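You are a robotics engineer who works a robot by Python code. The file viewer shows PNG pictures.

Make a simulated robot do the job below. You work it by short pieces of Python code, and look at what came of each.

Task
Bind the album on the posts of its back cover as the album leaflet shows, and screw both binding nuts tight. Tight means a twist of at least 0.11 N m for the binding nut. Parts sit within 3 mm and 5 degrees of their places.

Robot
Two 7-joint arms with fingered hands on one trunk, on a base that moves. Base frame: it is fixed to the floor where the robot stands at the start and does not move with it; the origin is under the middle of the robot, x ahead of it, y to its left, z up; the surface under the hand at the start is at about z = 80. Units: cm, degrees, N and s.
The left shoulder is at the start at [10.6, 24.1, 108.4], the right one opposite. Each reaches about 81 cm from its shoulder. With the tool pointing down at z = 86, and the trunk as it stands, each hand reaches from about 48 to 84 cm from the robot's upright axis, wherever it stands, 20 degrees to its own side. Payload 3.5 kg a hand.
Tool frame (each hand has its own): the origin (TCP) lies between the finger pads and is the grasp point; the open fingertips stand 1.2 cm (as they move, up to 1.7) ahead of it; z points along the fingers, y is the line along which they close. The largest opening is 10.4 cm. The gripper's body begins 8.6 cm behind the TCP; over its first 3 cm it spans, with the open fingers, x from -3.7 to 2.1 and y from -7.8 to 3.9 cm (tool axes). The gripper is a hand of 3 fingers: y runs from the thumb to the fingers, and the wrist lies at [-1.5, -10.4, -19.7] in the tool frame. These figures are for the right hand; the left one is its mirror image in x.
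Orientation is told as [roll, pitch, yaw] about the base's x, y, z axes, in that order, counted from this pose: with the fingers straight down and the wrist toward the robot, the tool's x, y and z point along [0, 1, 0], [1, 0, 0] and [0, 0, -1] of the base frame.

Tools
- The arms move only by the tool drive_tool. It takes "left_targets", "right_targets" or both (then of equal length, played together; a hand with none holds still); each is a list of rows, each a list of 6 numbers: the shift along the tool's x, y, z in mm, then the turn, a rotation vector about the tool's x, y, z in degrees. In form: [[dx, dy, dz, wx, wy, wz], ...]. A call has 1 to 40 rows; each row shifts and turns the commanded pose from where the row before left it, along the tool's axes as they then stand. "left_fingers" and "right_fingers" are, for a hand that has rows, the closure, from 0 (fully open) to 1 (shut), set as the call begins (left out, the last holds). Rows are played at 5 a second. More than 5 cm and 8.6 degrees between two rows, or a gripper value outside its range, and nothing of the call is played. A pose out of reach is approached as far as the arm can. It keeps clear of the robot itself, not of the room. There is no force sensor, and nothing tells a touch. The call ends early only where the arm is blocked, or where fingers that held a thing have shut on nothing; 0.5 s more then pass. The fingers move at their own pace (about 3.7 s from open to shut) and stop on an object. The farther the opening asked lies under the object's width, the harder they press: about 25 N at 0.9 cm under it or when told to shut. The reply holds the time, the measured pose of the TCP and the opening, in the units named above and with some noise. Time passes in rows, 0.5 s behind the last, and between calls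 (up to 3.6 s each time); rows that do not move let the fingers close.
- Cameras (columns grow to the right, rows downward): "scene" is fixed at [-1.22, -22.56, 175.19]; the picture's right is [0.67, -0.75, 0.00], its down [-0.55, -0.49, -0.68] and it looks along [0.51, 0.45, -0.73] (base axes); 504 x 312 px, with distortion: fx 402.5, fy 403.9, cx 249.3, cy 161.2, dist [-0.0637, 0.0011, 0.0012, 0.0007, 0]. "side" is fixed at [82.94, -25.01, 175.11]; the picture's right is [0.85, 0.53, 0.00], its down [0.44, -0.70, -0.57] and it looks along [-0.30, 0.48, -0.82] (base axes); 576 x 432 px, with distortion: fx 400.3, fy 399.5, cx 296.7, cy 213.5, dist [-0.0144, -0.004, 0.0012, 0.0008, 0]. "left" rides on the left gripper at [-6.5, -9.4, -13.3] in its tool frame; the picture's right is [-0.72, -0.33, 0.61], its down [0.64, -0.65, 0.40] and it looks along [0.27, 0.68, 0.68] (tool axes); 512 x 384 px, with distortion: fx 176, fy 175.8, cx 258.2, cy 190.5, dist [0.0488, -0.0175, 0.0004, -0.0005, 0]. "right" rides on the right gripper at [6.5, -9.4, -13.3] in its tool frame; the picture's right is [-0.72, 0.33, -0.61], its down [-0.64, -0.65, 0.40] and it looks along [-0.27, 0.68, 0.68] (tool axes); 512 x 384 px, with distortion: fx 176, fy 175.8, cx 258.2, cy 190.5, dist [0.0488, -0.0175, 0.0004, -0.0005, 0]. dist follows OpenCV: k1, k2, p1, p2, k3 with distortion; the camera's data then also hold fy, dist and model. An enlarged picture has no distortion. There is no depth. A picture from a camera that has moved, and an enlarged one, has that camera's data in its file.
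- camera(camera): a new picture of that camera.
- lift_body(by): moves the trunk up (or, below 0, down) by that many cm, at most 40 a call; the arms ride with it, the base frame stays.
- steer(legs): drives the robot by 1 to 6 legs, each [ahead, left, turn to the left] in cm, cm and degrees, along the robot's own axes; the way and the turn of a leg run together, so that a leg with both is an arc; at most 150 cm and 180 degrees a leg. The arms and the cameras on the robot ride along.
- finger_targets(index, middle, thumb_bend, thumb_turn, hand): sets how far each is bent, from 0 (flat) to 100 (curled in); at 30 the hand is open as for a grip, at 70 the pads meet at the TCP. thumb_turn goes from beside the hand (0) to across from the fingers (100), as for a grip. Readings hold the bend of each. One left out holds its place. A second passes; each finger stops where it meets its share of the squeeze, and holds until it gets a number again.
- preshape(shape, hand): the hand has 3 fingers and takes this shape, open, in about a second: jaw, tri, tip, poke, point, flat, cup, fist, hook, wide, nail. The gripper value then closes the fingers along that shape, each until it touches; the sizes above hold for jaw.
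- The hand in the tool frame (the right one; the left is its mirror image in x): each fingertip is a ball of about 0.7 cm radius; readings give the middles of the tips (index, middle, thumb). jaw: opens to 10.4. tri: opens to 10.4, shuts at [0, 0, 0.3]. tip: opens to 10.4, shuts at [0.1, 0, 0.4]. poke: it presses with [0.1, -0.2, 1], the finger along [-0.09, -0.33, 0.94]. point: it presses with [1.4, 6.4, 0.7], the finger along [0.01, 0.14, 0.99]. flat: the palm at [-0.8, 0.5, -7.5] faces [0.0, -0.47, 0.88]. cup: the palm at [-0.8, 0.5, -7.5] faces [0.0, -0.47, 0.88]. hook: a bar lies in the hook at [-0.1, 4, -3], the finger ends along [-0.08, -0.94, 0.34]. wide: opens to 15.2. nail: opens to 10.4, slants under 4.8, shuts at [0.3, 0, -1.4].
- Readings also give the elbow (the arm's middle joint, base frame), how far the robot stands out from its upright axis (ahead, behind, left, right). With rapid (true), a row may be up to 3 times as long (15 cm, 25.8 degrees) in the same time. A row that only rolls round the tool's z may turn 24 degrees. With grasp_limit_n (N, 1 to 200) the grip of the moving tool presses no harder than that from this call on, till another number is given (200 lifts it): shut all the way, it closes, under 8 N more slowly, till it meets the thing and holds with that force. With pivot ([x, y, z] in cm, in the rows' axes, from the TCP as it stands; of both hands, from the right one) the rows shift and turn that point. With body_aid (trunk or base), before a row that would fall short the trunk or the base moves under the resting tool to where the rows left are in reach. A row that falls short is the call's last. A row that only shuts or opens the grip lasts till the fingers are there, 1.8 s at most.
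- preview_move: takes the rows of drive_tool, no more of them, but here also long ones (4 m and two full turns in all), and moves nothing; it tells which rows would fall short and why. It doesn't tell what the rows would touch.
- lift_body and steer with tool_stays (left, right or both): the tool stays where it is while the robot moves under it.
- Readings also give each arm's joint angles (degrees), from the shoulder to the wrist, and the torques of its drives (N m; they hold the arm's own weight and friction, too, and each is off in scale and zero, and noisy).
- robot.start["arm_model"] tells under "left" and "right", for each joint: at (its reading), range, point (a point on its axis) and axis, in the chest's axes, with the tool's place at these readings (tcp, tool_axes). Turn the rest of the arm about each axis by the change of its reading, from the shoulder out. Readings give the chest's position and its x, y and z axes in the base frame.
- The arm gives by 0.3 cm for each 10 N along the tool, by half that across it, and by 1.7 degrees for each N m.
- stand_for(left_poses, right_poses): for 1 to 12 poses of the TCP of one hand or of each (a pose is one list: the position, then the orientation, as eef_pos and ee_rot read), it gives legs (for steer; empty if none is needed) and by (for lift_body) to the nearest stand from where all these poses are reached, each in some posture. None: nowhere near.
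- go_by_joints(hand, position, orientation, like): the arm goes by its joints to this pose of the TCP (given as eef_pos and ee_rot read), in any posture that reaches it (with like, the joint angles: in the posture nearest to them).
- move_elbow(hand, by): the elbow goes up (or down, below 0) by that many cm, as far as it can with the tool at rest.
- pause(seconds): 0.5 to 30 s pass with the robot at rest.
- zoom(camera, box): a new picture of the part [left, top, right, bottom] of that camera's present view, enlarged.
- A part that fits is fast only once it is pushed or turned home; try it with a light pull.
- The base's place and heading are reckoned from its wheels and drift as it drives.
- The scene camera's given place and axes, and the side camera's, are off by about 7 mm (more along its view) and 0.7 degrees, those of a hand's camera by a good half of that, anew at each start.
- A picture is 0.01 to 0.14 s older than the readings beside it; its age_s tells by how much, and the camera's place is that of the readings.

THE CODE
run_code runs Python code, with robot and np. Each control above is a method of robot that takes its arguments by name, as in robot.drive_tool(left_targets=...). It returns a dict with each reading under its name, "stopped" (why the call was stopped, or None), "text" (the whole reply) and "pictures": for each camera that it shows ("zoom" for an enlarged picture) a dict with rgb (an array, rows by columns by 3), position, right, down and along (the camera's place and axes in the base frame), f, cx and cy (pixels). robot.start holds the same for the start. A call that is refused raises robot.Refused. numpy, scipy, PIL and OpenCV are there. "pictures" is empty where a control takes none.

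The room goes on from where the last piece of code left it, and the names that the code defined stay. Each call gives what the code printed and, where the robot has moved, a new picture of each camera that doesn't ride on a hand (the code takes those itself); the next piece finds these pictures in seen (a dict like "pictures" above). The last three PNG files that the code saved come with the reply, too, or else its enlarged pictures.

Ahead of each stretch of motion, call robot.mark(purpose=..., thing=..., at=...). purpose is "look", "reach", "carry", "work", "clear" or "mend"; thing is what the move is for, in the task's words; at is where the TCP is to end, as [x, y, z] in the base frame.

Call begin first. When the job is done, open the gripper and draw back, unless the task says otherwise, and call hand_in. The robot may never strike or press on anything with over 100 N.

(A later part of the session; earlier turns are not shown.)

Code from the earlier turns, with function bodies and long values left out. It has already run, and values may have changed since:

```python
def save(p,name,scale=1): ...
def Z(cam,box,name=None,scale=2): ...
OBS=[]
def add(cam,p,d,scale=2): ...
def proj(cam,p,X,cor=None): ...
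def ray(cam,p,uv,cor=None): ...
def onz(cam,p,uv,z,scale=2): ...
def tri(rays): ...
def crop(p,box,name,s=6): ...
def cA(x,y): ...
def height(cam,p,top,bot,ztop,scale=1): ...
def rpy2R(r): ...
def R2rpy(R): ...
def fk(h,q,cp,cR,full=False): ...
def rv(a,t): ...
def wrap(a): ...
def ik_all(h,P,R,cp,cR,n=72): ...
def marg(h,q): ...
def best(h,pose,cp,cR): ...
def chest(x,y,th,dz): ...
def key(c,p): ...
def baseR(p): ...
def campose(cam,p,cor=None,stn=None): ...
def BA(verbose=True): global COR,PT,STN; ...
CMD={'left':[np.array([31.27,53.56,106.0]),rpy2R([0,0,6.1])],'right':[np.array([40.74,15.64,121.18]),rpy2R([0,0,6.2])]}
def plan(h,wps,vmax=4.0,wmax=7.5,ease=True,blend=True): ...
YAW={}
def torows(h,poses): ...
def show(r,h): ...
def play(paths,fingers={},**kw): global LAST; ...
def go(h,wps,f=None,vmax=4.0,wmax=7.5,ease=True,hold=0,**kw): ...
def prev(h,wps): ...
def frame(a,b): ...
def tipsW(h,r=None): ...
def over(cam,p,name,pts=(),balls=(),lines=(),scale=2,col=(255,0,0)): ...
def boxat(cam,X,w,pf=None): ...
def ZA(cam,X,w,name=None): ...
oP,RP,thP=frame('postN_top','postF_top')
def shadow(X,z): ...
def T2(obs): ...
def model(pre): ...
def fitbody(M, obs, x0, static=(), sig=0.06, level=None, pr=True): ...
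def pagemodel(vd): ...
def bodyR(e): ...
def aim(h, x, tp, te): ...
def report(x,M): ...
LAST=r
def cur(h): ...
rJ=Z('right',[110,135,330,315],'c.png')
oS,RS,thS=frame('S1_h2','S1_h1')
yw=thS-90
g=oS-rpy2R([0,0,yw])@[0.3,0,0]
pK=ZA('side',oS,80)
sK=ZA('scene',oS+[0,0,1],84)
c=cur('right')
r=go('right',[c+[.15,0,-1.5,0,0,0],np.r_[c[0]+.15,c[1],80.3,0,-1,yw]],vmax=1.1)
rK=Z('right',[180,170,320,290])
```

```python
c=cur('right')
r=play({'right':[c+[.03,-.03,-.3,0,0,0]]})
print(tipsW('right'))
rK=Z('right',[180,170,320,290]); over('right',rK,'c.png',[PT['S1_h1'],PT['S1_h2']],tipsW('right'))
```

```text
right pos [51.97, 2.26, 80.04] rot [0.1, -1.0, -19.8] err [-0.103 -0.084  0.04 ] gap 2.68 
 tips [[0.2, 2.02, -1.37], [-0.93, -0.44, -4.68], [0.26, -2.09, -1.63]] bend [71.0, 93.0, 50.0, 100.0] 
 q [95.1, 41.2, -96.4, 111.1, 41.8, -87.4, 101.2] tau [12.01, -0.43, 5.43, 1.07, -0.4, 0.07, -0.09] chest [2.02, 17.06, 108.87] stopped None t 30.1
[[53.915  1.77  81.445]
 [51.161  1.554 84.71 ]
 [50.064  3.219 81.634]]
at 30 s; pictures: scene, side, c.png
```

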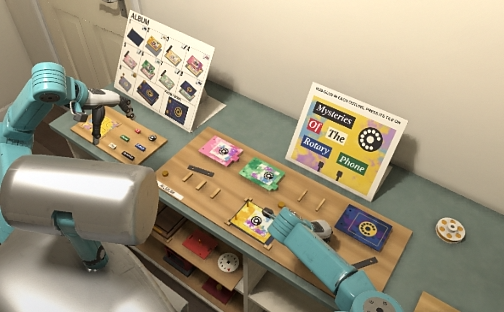

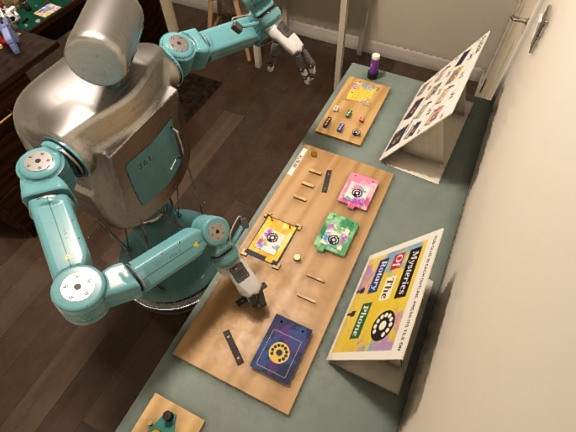

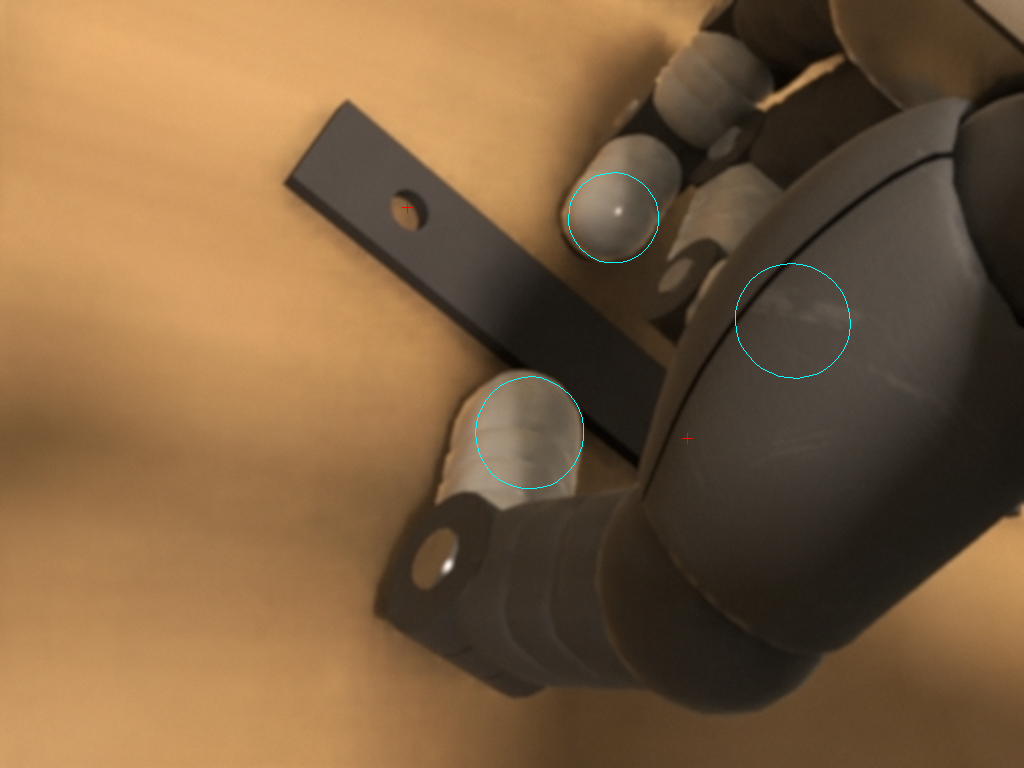

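```python
r=play({'right':[cur('right')]},{'right':1.0},grasp_limit_n=5)
rK=Z('right',[180,170,320,290]); over('right',rK,'c.png',[PT['S1_h1'],PT['S1_h2']])
pK=ZA('side',oS,80); over('side',pK,'a.png',[PT['S1_h1'],PT['S1_h2']])
```

```text
right pos [51.98, 2.25, 80.08] rot [0.1, -1.0, -19.8] err [-0.093 -0.094  0.08 ] gap 1.16 
 tips [[0.41, 1.18, -1.36], [-0.85, -0.43, -5.34], [0.32, -1.55, -1.49]] bend [74.0, 97.0, 50.0, 100.0] 
 q [95.1, 41.2, -96.4, 111.2, 41.8, -87.4, 101.2] tau [12.12, -0.03, 5.05, 1.06, -0.22, 0.22, -0.15] chest [2.02, 17.05, 108.87] stopped None t 31.9
at 32 s; pictures: scene, side, c.png, a.png
```

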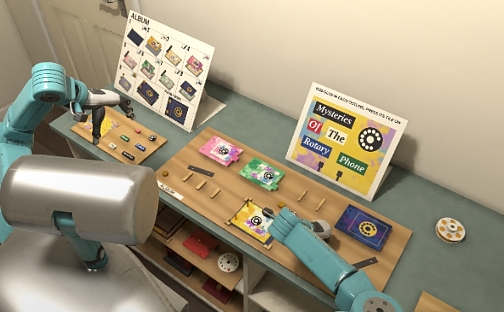

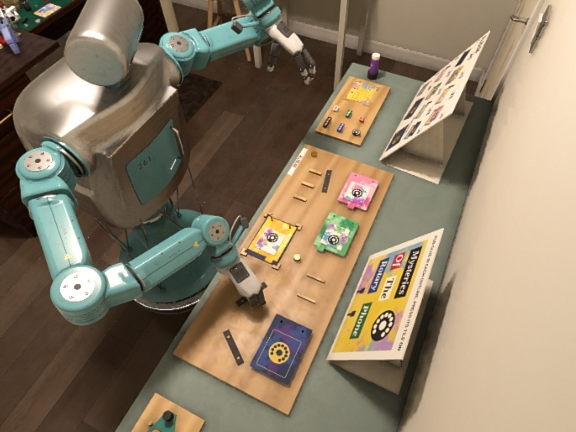

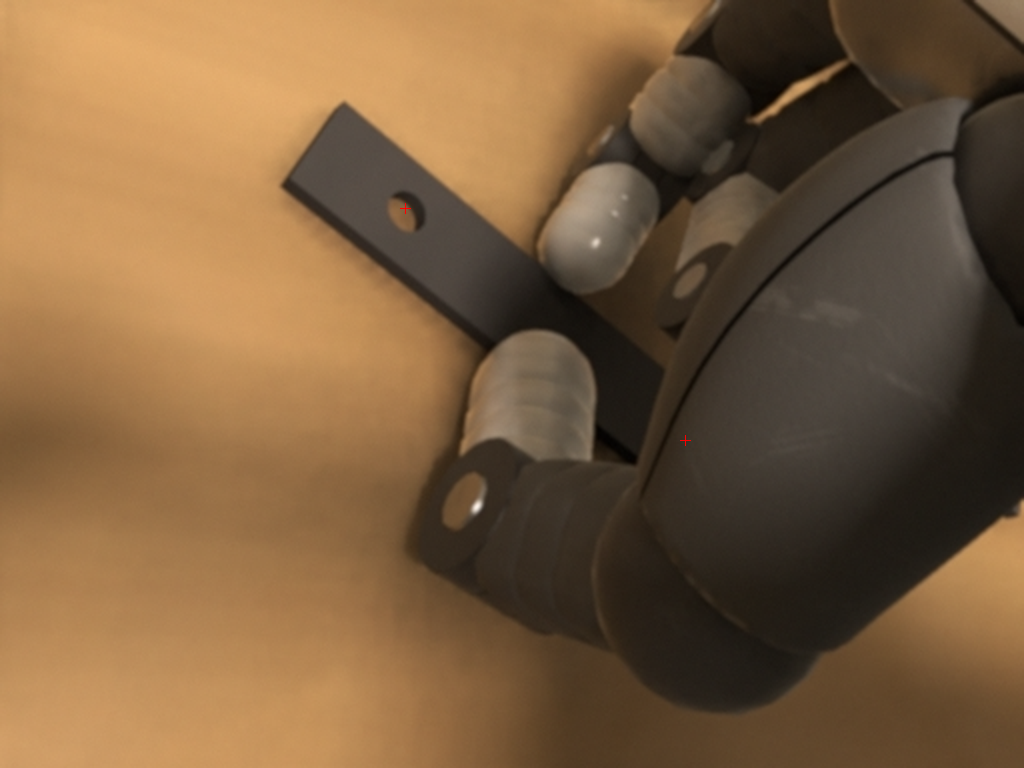

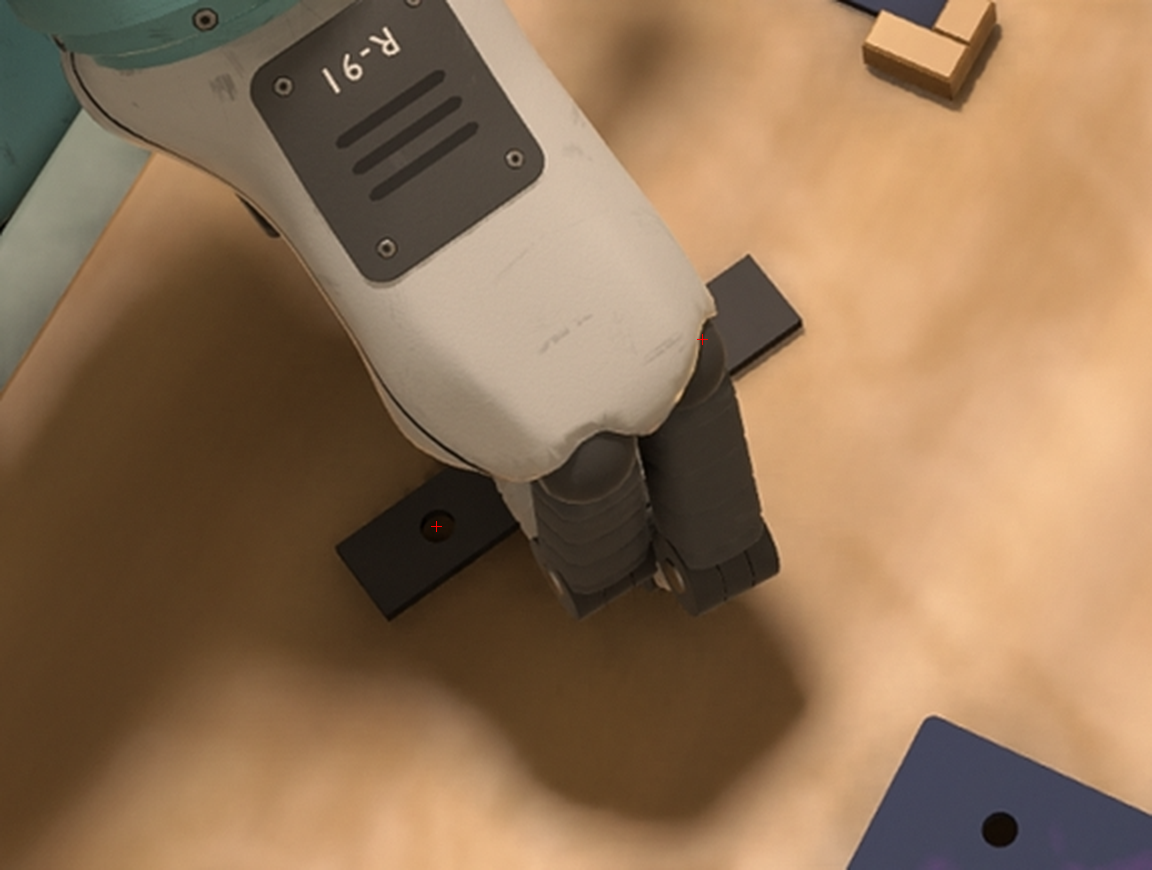

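```python
robot.mark(purpose='carry',thing='first spacer strip',at=[47.1,23.8,80.9])
c=cur('right')
r=play({'right':[c+[0,0,dz,0,0,0] for dz in(.6,1.4,2.2)]})
rK=Z('right',[180,170,320,290],'c.png')
pK=ZA('side',oS,80,'a.png')
prev('right',[[51,6,84,0,0,10],[47.1,23.8,84,0,0,96.6]])
```

```text
right pos [51.97, 2.2, 82.12] rot [0.1, -0.9, -19.8] err [-0.103 -0.144 -0.08 ] gap 1.14 
 tips [[0.41, 1.18, -1.36], [-0.9, -0.3, -5.72], [0.32, -1.55, -1.49]] bend [74.0, 99.0, 50.0, 100.0] 
 q [96.9, 41.7, -94.6, 112.5, 44.1, -89.4, 100.0] tau [13.69, 0.11, 6.19, 0.53, -0.55, 0.02, -0.15] chest [2.04, 17.06, 108.87] stopped None t 32.9
every row is in reach
right fingertips at the last pose, as now bent (base frame): [[46.5, 24.9, 85.4], [47.9, 23.5, 89.7], [46.9, 22.2, 85.5]]
at 33 s; pictures: scene, side, c.png, a.png
```

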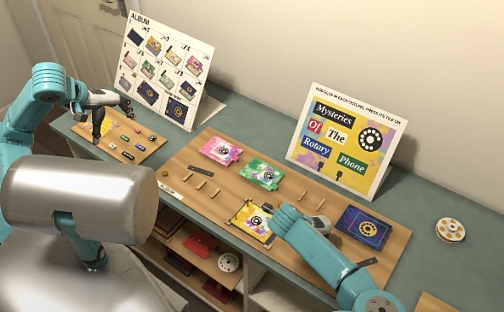

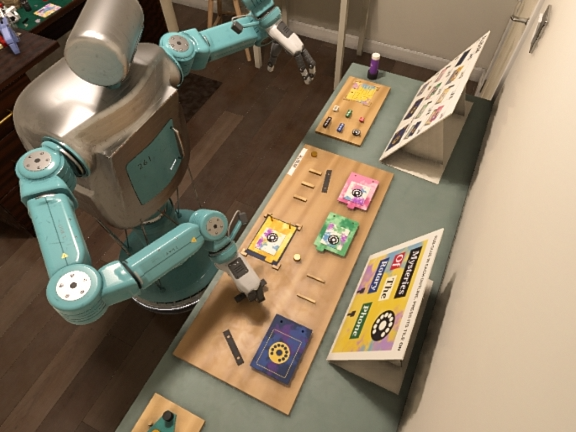

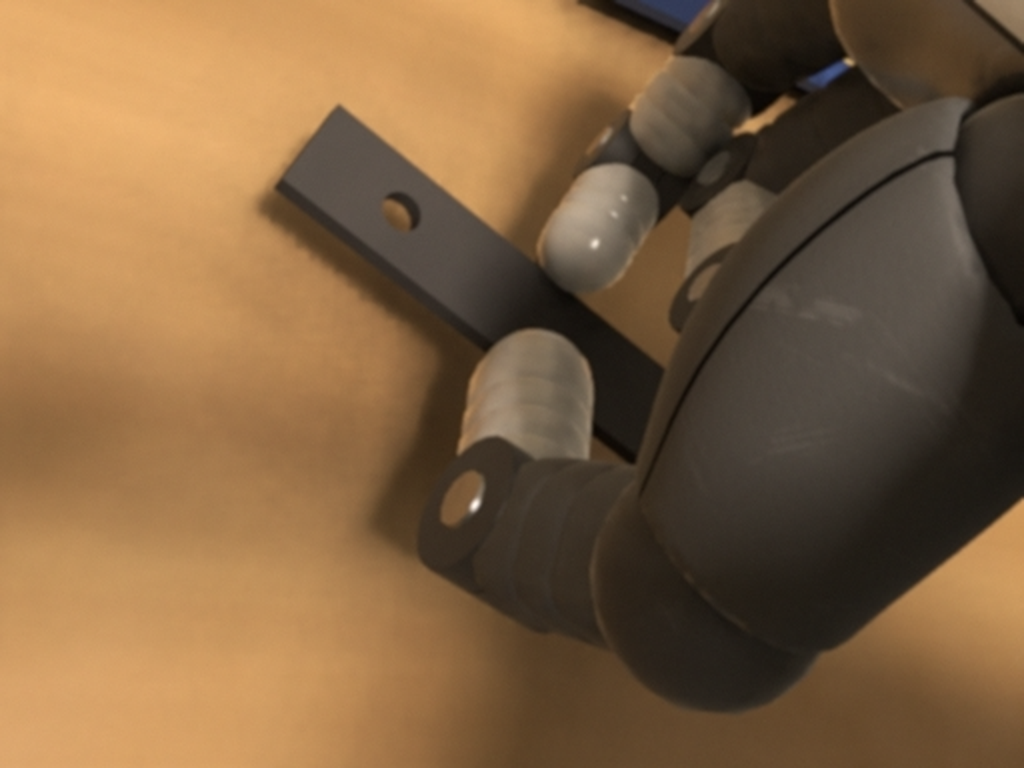

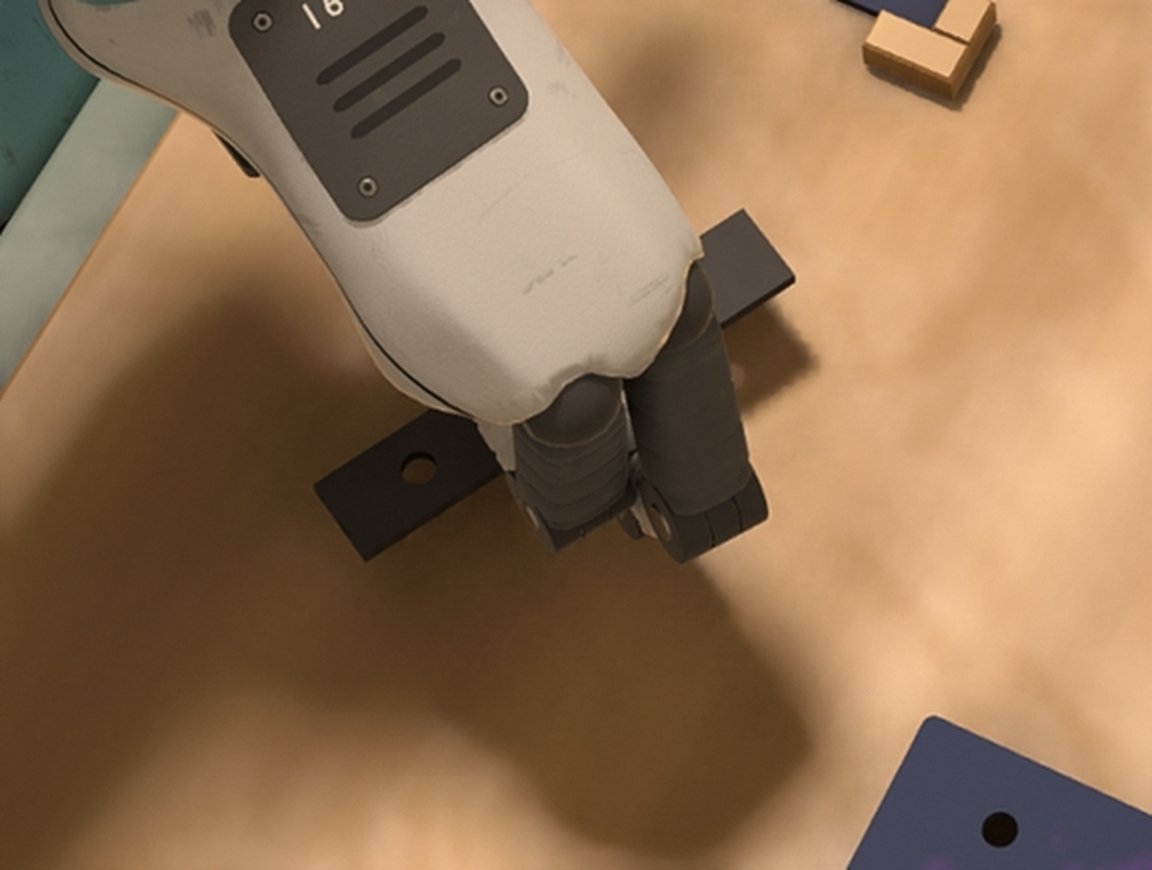

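```python
MS={k:np.array(v,float) for k,v in dict(hN=[-2.795,0,0],hF=[2.795,0,0],NL=[-4.39,.79,0],FL=[4.39,.79,0],NR=[-4.39,-.79,0],FR=[4.39,-.79,0]).items()}
x=fitbody(MS,[('right',rK,dict(hN=(401.5,211),NL=(339,104),NR=(279,180))),('side',pK,dict(hF=(419,467),FR=(314,486),FL=(364,554),NR=(743,208),NL=(796,275)))],[51.9,2.5,83.2,0,0,-110],level=3)
x[3]=0
w=aim('right',x,oP+[0,0,1.1],[0,0,thP]); print(w)
c=cur('right')
r=go('right',[[c[0]-.3,c[1]+2,84.3,0,-1,c[5]+8],[w[0]+.3,w[1]-2,w[2]+.8,w[3],w[4],w[5]-6],w],vmax=3,wmax=7.5)
rK=Z('right',[150,150,330,300],'c.png')
pK=ZA('side',oP,80,'a.png')
sK=ZA('scene',oP,70,'b.png')
```

```text
body [  51.814    2.645   83.169    2.052   -3.361 -110.727] sd [0.024 0.021 0.068 0.705 0.336 0.155] 
stn [ 0.022  0.004  0.015  0.008 -0.007  0.006] res [-0.2  1.3 -1.2 -0.9  1.4 -0.4  0.4  0.7  0.2 -1.1  0.   0.2  0.6  1.6 -1.3 -1.4  0.4  0.1  0.2  0.1 -0.1  0.1  0.7 -1.1]
[46.917 24.004 83.941  3.362 -1.045 97.363]
right pos [46.64, 24.19, 84.08] rot [3.4, -1.2, 97.4] err [-0.277  0.186  0.139] gap 1.06 
 tips [[0.41, 1.18, -1.36], [-0.9, -0.3, -5.72], [0.3, -1.48, -1.35]] bend [74.0, 99.0, 50.0, 100.0] 
 q [96.1, 18.5, -87.7, 77.3, 108.8, -58.6, -39.1] tau [15.47, -0.57, 6.5, 0.78, 0.36, 0.47, -0.14] chest [2.05, 17.07, 108.85] stopped None t 36.6
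at 37 s; pictures: scene, side, c.png, a.png, b.png
```

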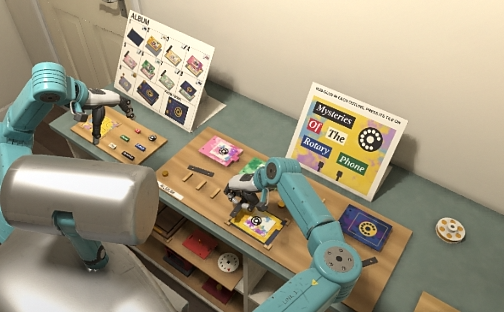

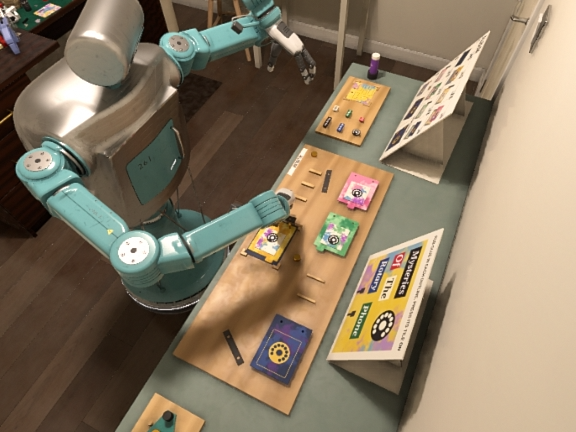

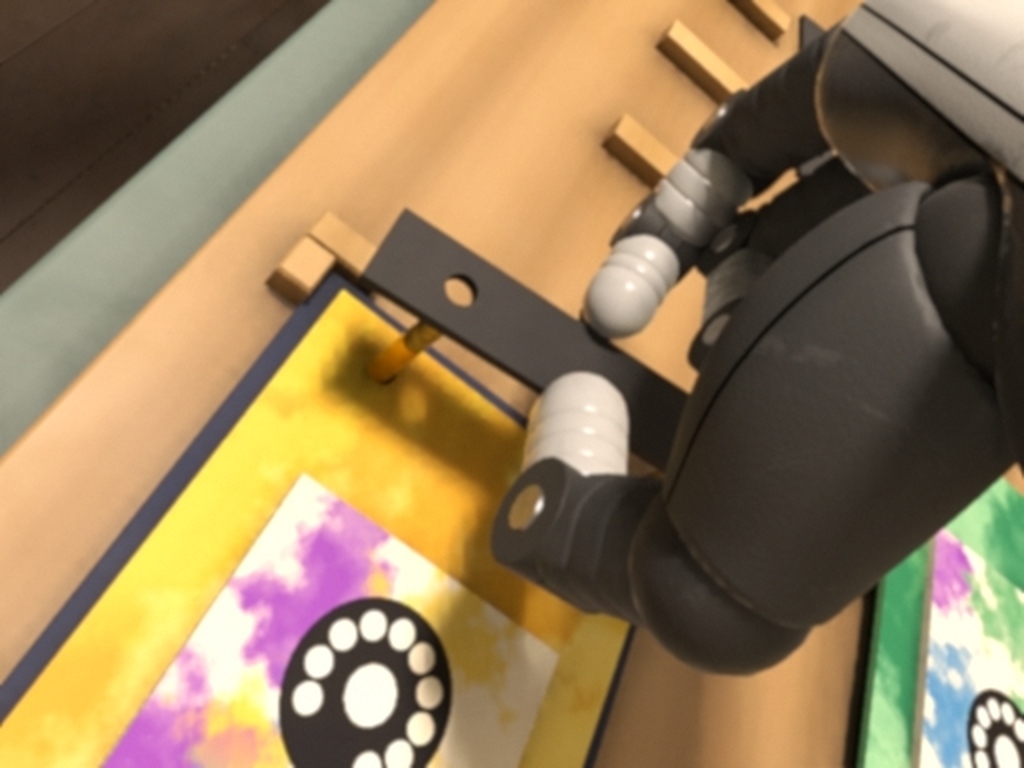

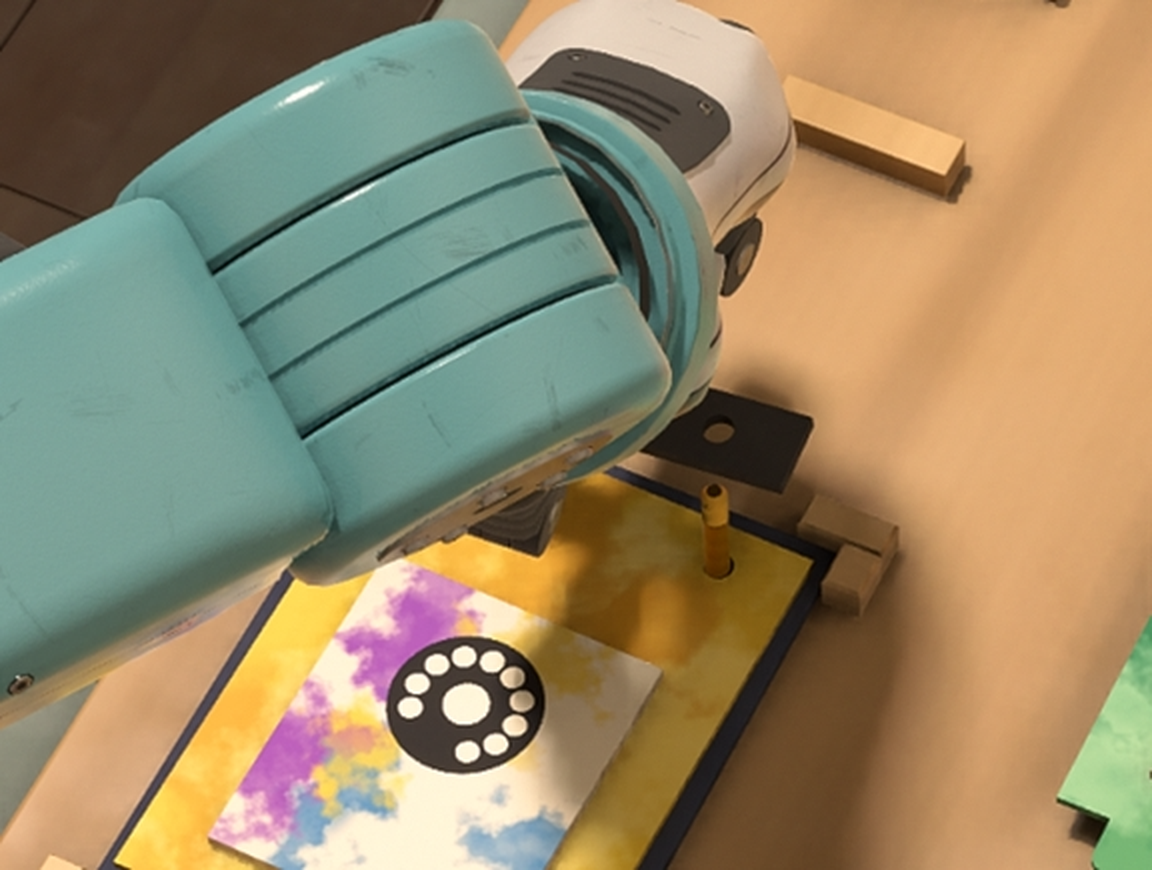

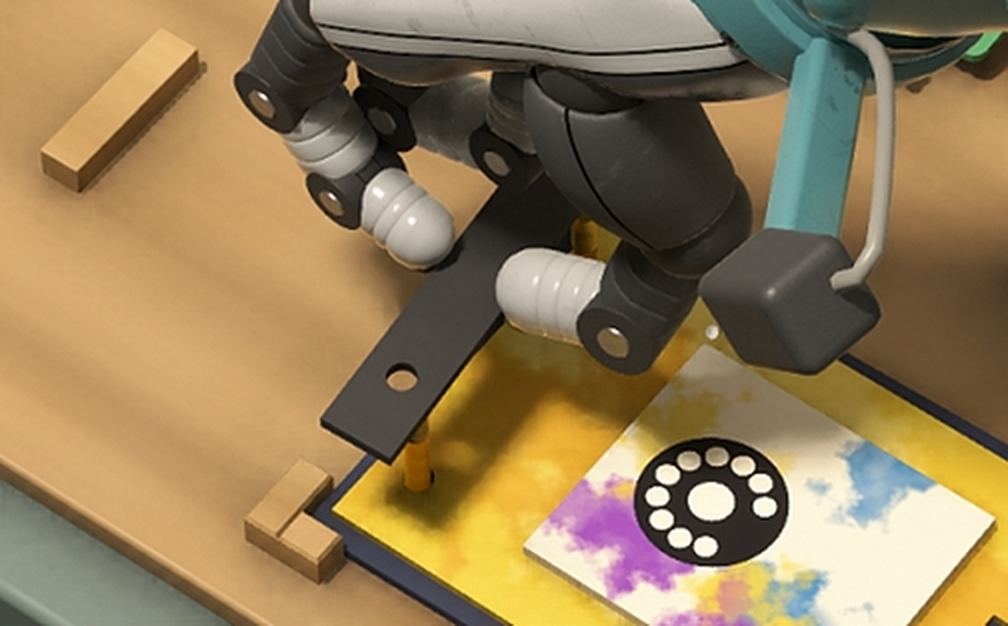

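```python
print('postF',proj('side',pK,PT['postF_top'])*2)
PT['Y2_dial'],e=T2([('side',pK,(465.5,704)),('scene',sK,(710.5,501))]); print(PT['Y2_dial'],e,RP.T@(PT['Y2_dial']-oP))
x=fitbody(MS,[('right',rK,dict(hN=(462,291),NL=(406,207),NR=(361,275))),('side',pK,dict(hF=(718.5,429),FL=(813,417),FR=(780,484))),('scene',sK,dict(hN=(402,377),NL=(320,420),NR=(390,455)))],np.r_[oP,0,0,6],[('right',rK,dict(Y2_dial=(370.5,694.5),BNL_o=(329,211),BNL_b=(273,270)))],sig=.1); report(x,MS)
```

```text
postF [714.949 494.298]
[47.339 18.661 81.674] [0.008, 0.008] [-0.065 -5.007 -2.145]
body [46.608 24.029 85.001  2.247 -3.749 10.073] sd [0.011 0.011 0.017 0.798 0.432 0.247] 
stn [ 0.144  0.336  0.156  0.036 -0.039  0.04 ] res [-0.1 -0.8 -2.3  1.9  1.2 -0.8 -0.4 -1.4 -0.8  0.5  1.1  1.  -0.7 -1.3  0.7 -2.3 -0.1  2.1  0.6  1.  -4.9  0.2  5.6 -1.7  1.4  3.4  1.6  0.5 -0.6  0.6]
hN -post [-0.191  0.221  0.998]
hF -post [-0.243  0.552  1.366]
at 37 s; pictures: none, as the robot has not moved
```

```python
OB=[('right',rK,dict(hN=(462,291),NL=(406,207),NR=(361,275))),('side',pK,dict(hF=(718.5,429),FL=(813,417),FR=(780,484))),('scene',sK,dict(hN=(402,377),NL=(320,420),NR=(390,455)))]
x=fitbody(MS,OB[1:],np.r_[oP,0,0,6]); report(x,MS)
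x=fitbody(MS,OB,np.r_[oP,0,0,6],[('right',rK,dict(Y2_dial=(370.5,694.5)))],sig=.1); report(x,MS)
def outline(x,M): 
    Rb=bodyR(x[3:6]); return [[x[:3]+Rb@M[k] for k in('NL','FL','FR','NR','NL')]]+[[x[:3]+Rb@(M[k]+[.31*np.cos(a),.31*np.sin(a),0]) for a in np.linspace(0,6.3,30)] for k in('hN','hF')]
for c_,p_,n_ in(('right',rK,'a.png'),('side',pK,'b.png'),('scene',sK,'c.png')):
    over(c_,p_,n_,[PT[k] for k in('BNL_o','BNL_b','Y2_dial','postN_top','postN_base','postF_top','G_dial')],[],outline(x,MS))
```

```text
body [46.61  24.03  84.993 -0.172 -3.883 10.068] sd [0.024 0.012 0.019 0.982 0.827 0.435] 
stn [0. 0. 0. 0. 0. 0.] res [-0.3 -1.3 -0.5  1.6  0.9 -0.4 -0.6 -0.8  0.9 -0.6 -0.1  1.5  0.   0.   0.   0.   0.   0. ]
hN -post [-0.19   0.223  0.984]
hF -post [-0.242  0.553  1.365]
body [46.617 24.026 85.     2.26  -4.074  9.949] sd [0.017 0.011 0.017 0.8   0.613 0.322] 
stn [ 0.149  0.334  0.138  0.032 -0.05   0.034] res [ 0.2 -1.1 -2.   1.8  1.3 -1.1 -0.3 -1.2 -0.7  0.4  1.   0.9 -0.4 -1.1  0.9 -2.  -0.   2.6  0.9  0.2  1.5  3.3  1.4  0.5 -0.7  0.5]
hN -post [-0.183  0.225  0.981]
hF -post [-0.235  0.543  1.381]
at 37 s; pictures: a.png, b.png, c.png
```

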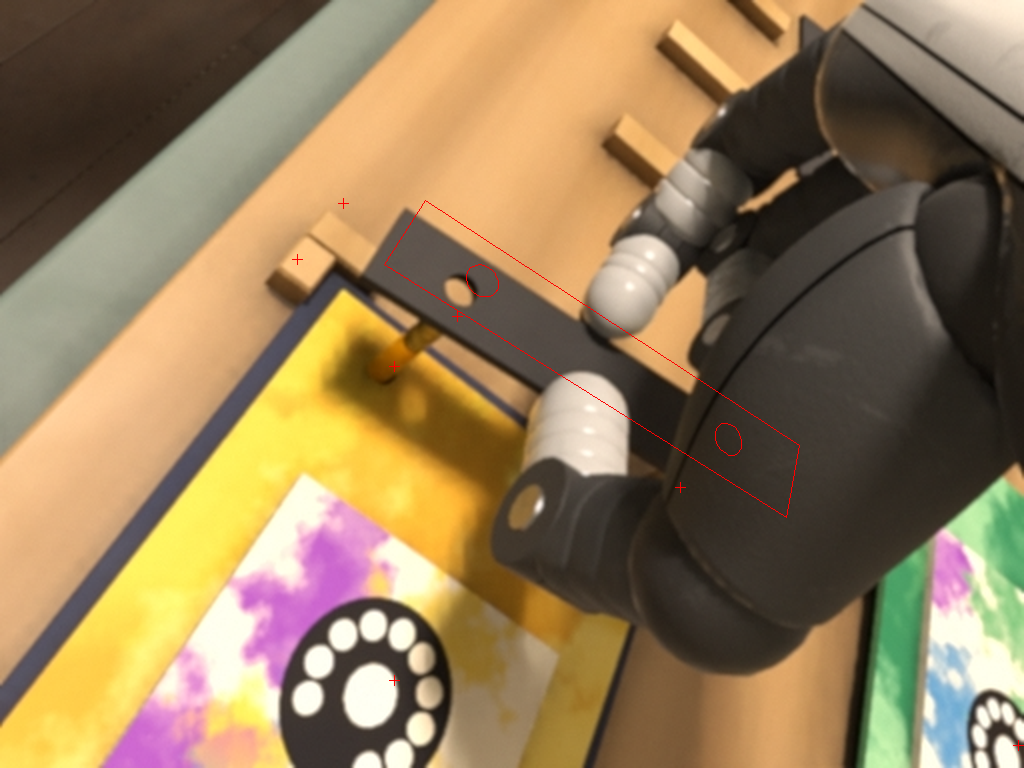

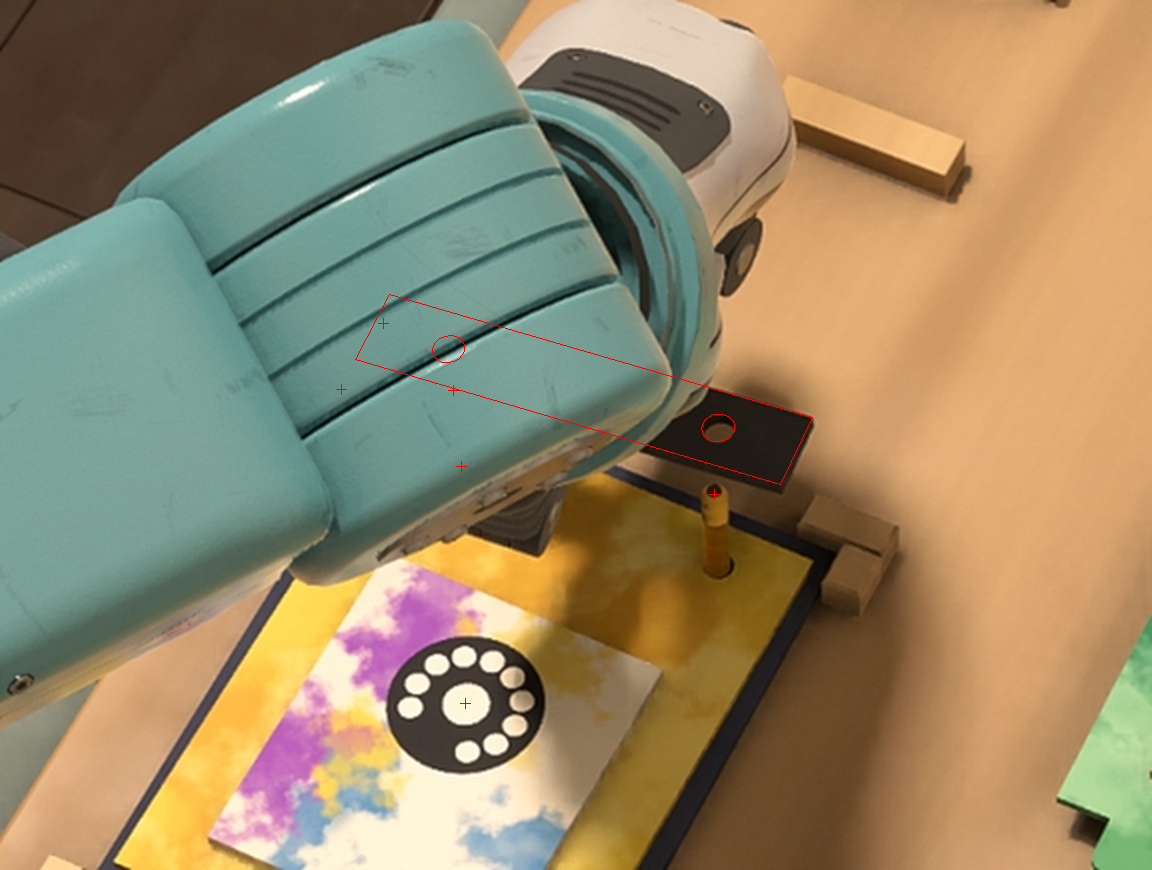

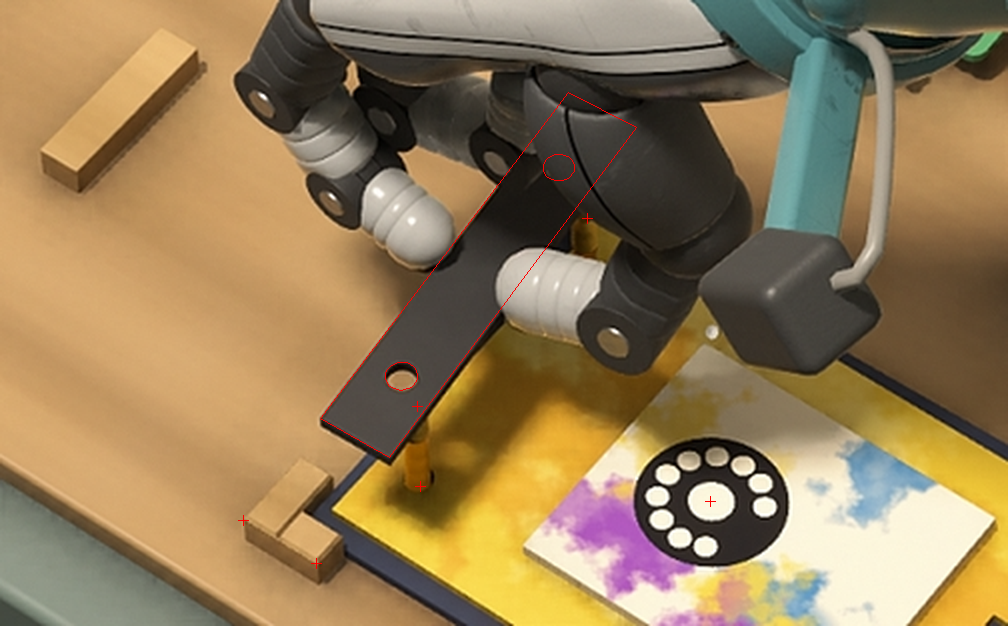

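```python
POST={'N':PT['postN_top']+[-.05,.045,0],'F':PT['postF_top']+[-.05,.045,0]}
def setposts():
    global oP,thP,RP
    oP=(POST['N']+POST['F'])/2; d=POST['F']-POST['N']; thP=np.degrees(np.arctan2(d[1],d[0])); RP=rv([0,0,1],np.radians(thP))
setposts()
def report(x,M):
    Rb=bodyR(x[3:6])
    for a in 'NF': print(a,'hole-post',x[:3]+Rb@M['h'+a]-POST[a])
add('side',pK,dict(Y2_dial=(465.5,704))); add('scene',sK,dict(Y2_dial=(710.5,501),T1_h=(402,377),T1_c=(320,420))); add('right',rK,dict(Y2_dial=(370.5,694.5),T1_h=(462,291),T1_c=(406,207),G_dial=(1007,749)))
OBS[:]=[o for o in OBS if not(key(o[0],o[1])==key('right',rJ) and o[2].startswith('post'))]; add('right',rJ,dict(Y2_dial=(628.5,394)))
x[3]=0
P=[aim('right',x,oP+[0,0,dz]+(x[:3]-oP)*[k,k,0],[0,x[4]*k,thP+(x[5]-thP)*k]) for dz,k in[(1.0,.35),(0.65,0)]]
r=play({'right':P})
rK=Z('right',[150,150,330,300],'c.png')
pK=ZA('side',oP,80,'a.png')
sK=ZA('scene',oP,70,'b.png')
```

```text
right pos [46.78, 23.71, 83.53] rot [7.4, -0.6, 93.8] err [-0.218  0.072  0.139] gap 1.06 
 tips [[0.41, 1.18, -1.36], [-0.9, -0.3, -5.72], [0.3, -1.48, -1.35]] bend [74.0, 99.0, 50.0, 100.0] 
 q [95.4, 18.3, -87.7, 75.1, 110.0, -59.7, -36.5] tau [15.37, -0.14, 5.96, 1.24, 0.32, 0.52, -0.17] chest [2.05, 17.06, 108.85] stopped None t 37.4
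at 37 s; pictures: scene, side, c.png, a.png, b.png
```

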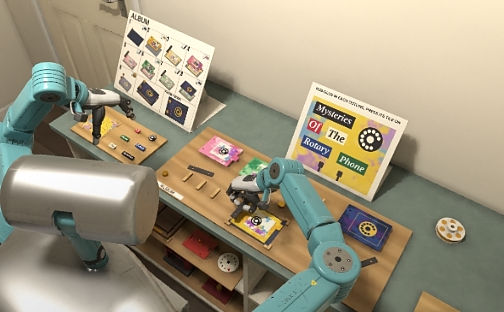

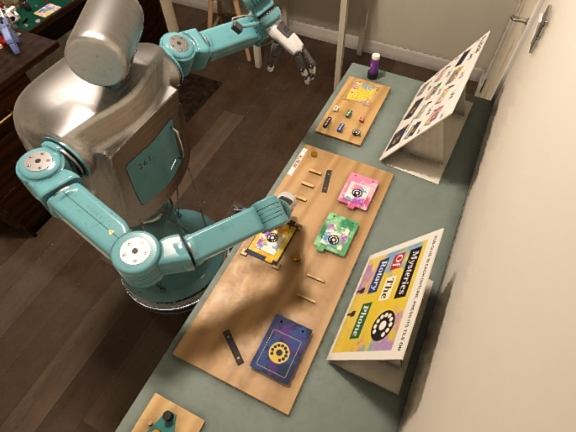

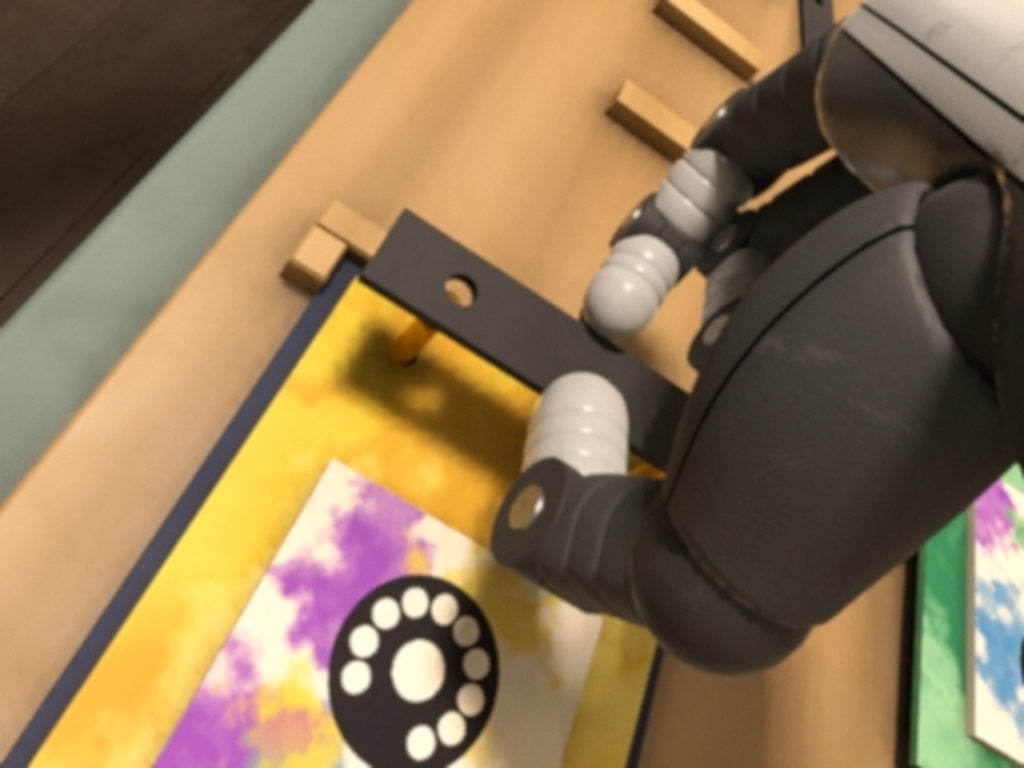

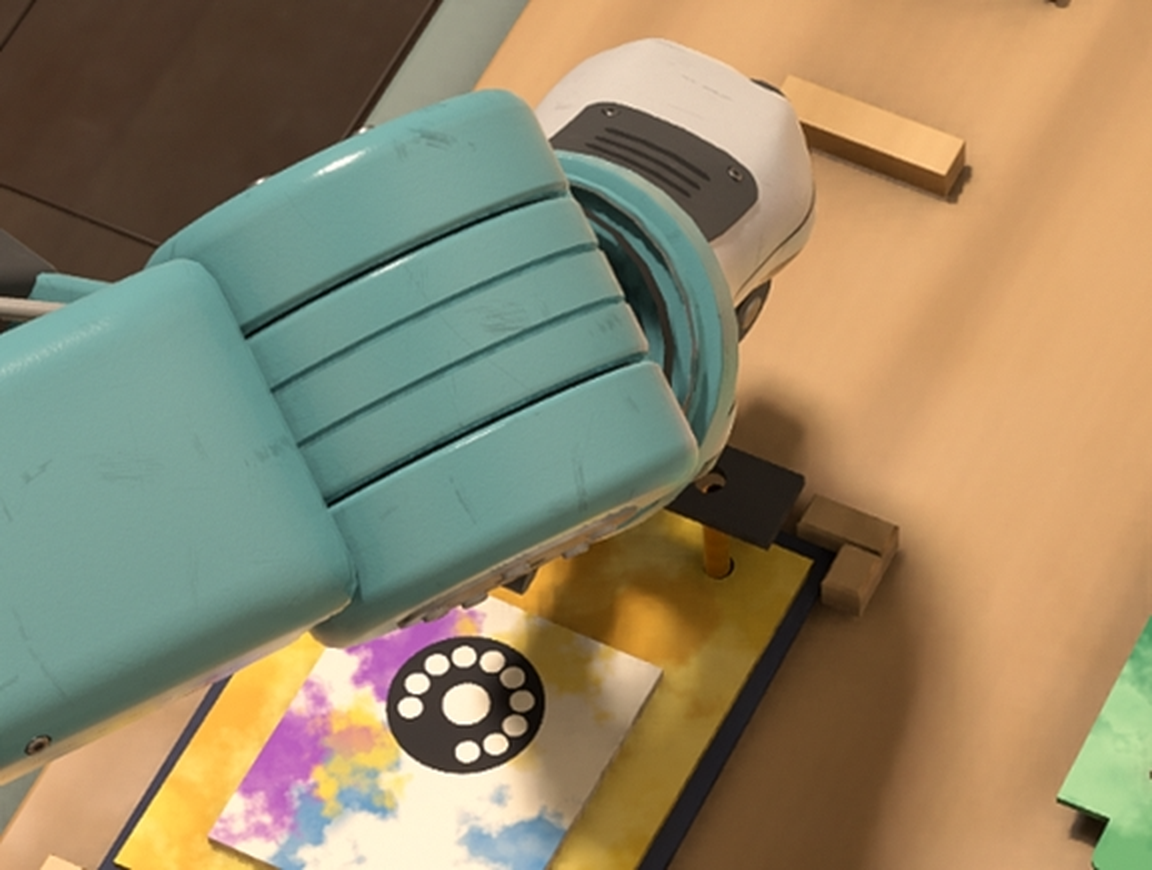

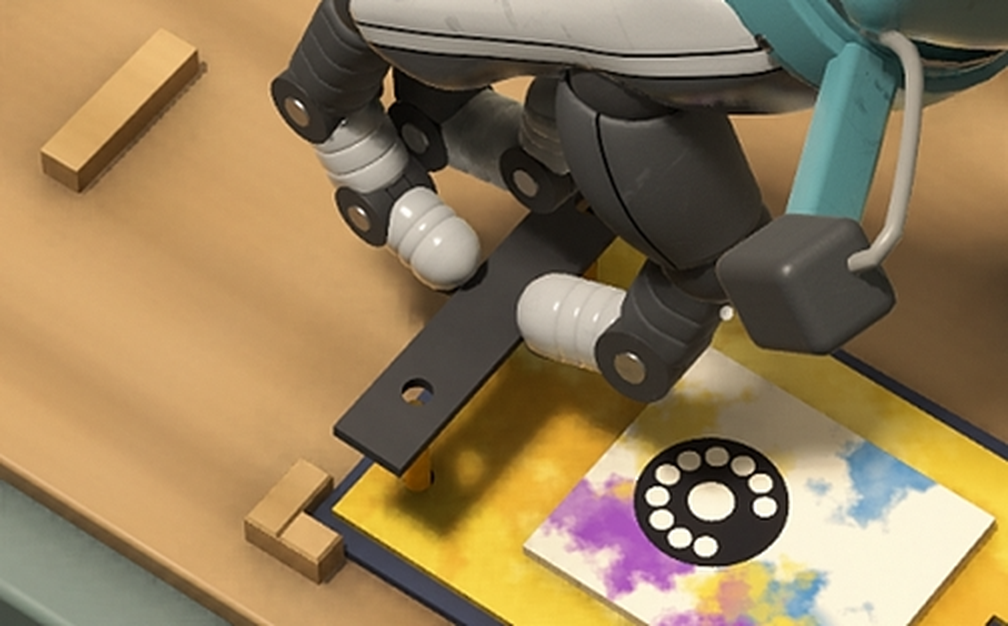

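```python
OB=[('right',rK,dict(hN=(461.5,291),NL=(406,207),NR=(360,275))),('side',pK,dict(hF=(710,482),FL=(805,477),FR=(769,541))),('scene',sK,dict(hN=(417.5,391.5),NL=(333,429),NR=(400,469)))]
x=fitbody(MS,OB,np.r_[oP,0,0,6],[('right',rK,dict(Y2_dial=(417.5,670)))],sig=.3); report(x,MS)
x=fitbody(MS,OB[1:],np.r_[oP,0,0,6]); report(x,MS)
```

```text
body [46.798 23.576 84.395  2.386 -0.602  6.153] sd [0.018 0.012 0.019 0.808 0.654 0.337] 
stn [-0.043  0.317  0.066 -0.014 -0.013  0.017] res [ 0.  -1.2 -2.1  1.9  1.8 -1.1  0.9 -3.   0.3  0.1 -0.9  2.3  0.2  1.3  1.1 -2.  -0.3  1.3  0.2  0.5 -0.1  1.1  0.2 -0.2 -0.2  0.2]
N hole-post [ 0.016 -0.088  0.546]
F hole-post [ 0.029 -0.134  0.607]
body [46.792 23.58  84.389 -0.257 -0.412  6.259] sd [0.024 0.013 0.022 0.98  0.827 0.434] 
stn [0. 0. 0. 0. 0. 0.] res [ 0.9 -3.1  0.4  1.3 -0.8  1.  -0.   1.4  1.  -0.6 -0.4 -0.1  0.   0.   0.   0.   0.   0. ]
N hole-post [ 0.01  -0.089  0.549]
F hole-post [ 0.022 -0.124  0.592]
at 37 s; pictures: none, as the robot has not moved
```

```python
c=cur('right')
r=play({'right':[c+[-.01,.12,dz,0,0,.3] for dz in(-.1,-.45,-.8,-1.15)]})
rK=Z('right',[150,150,330,300],'c.png')
pK=ZA('side',oP,80,'a.png')
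sK=ZA('scene',oP,70,'b.png')
```

```text
right pos [46.93, 23.61, 82.3] rot [7.4, -1.1, 94.4] err [-0.058 -0.148  0.059] gap 1.05 
 tips [[0.4, 1.21, -1.36], [-0.9, -0.3, -5.72], [0.3, -1.48, -1.35]] bend [74.0, 99.0, 50.0, 100.0] 
 q [93.8, 17.8, -87.5, 73.7, 110.0, -59.5, -38.6] tau [15.88, -0.82, 6.04, 1.21, 0.42, 0.44, -0.1] chest [2.05, 17.06, 108.85] stopped None t 38.6
at 39 s; pictures: scene, side, c.png, a.png, b.png
```

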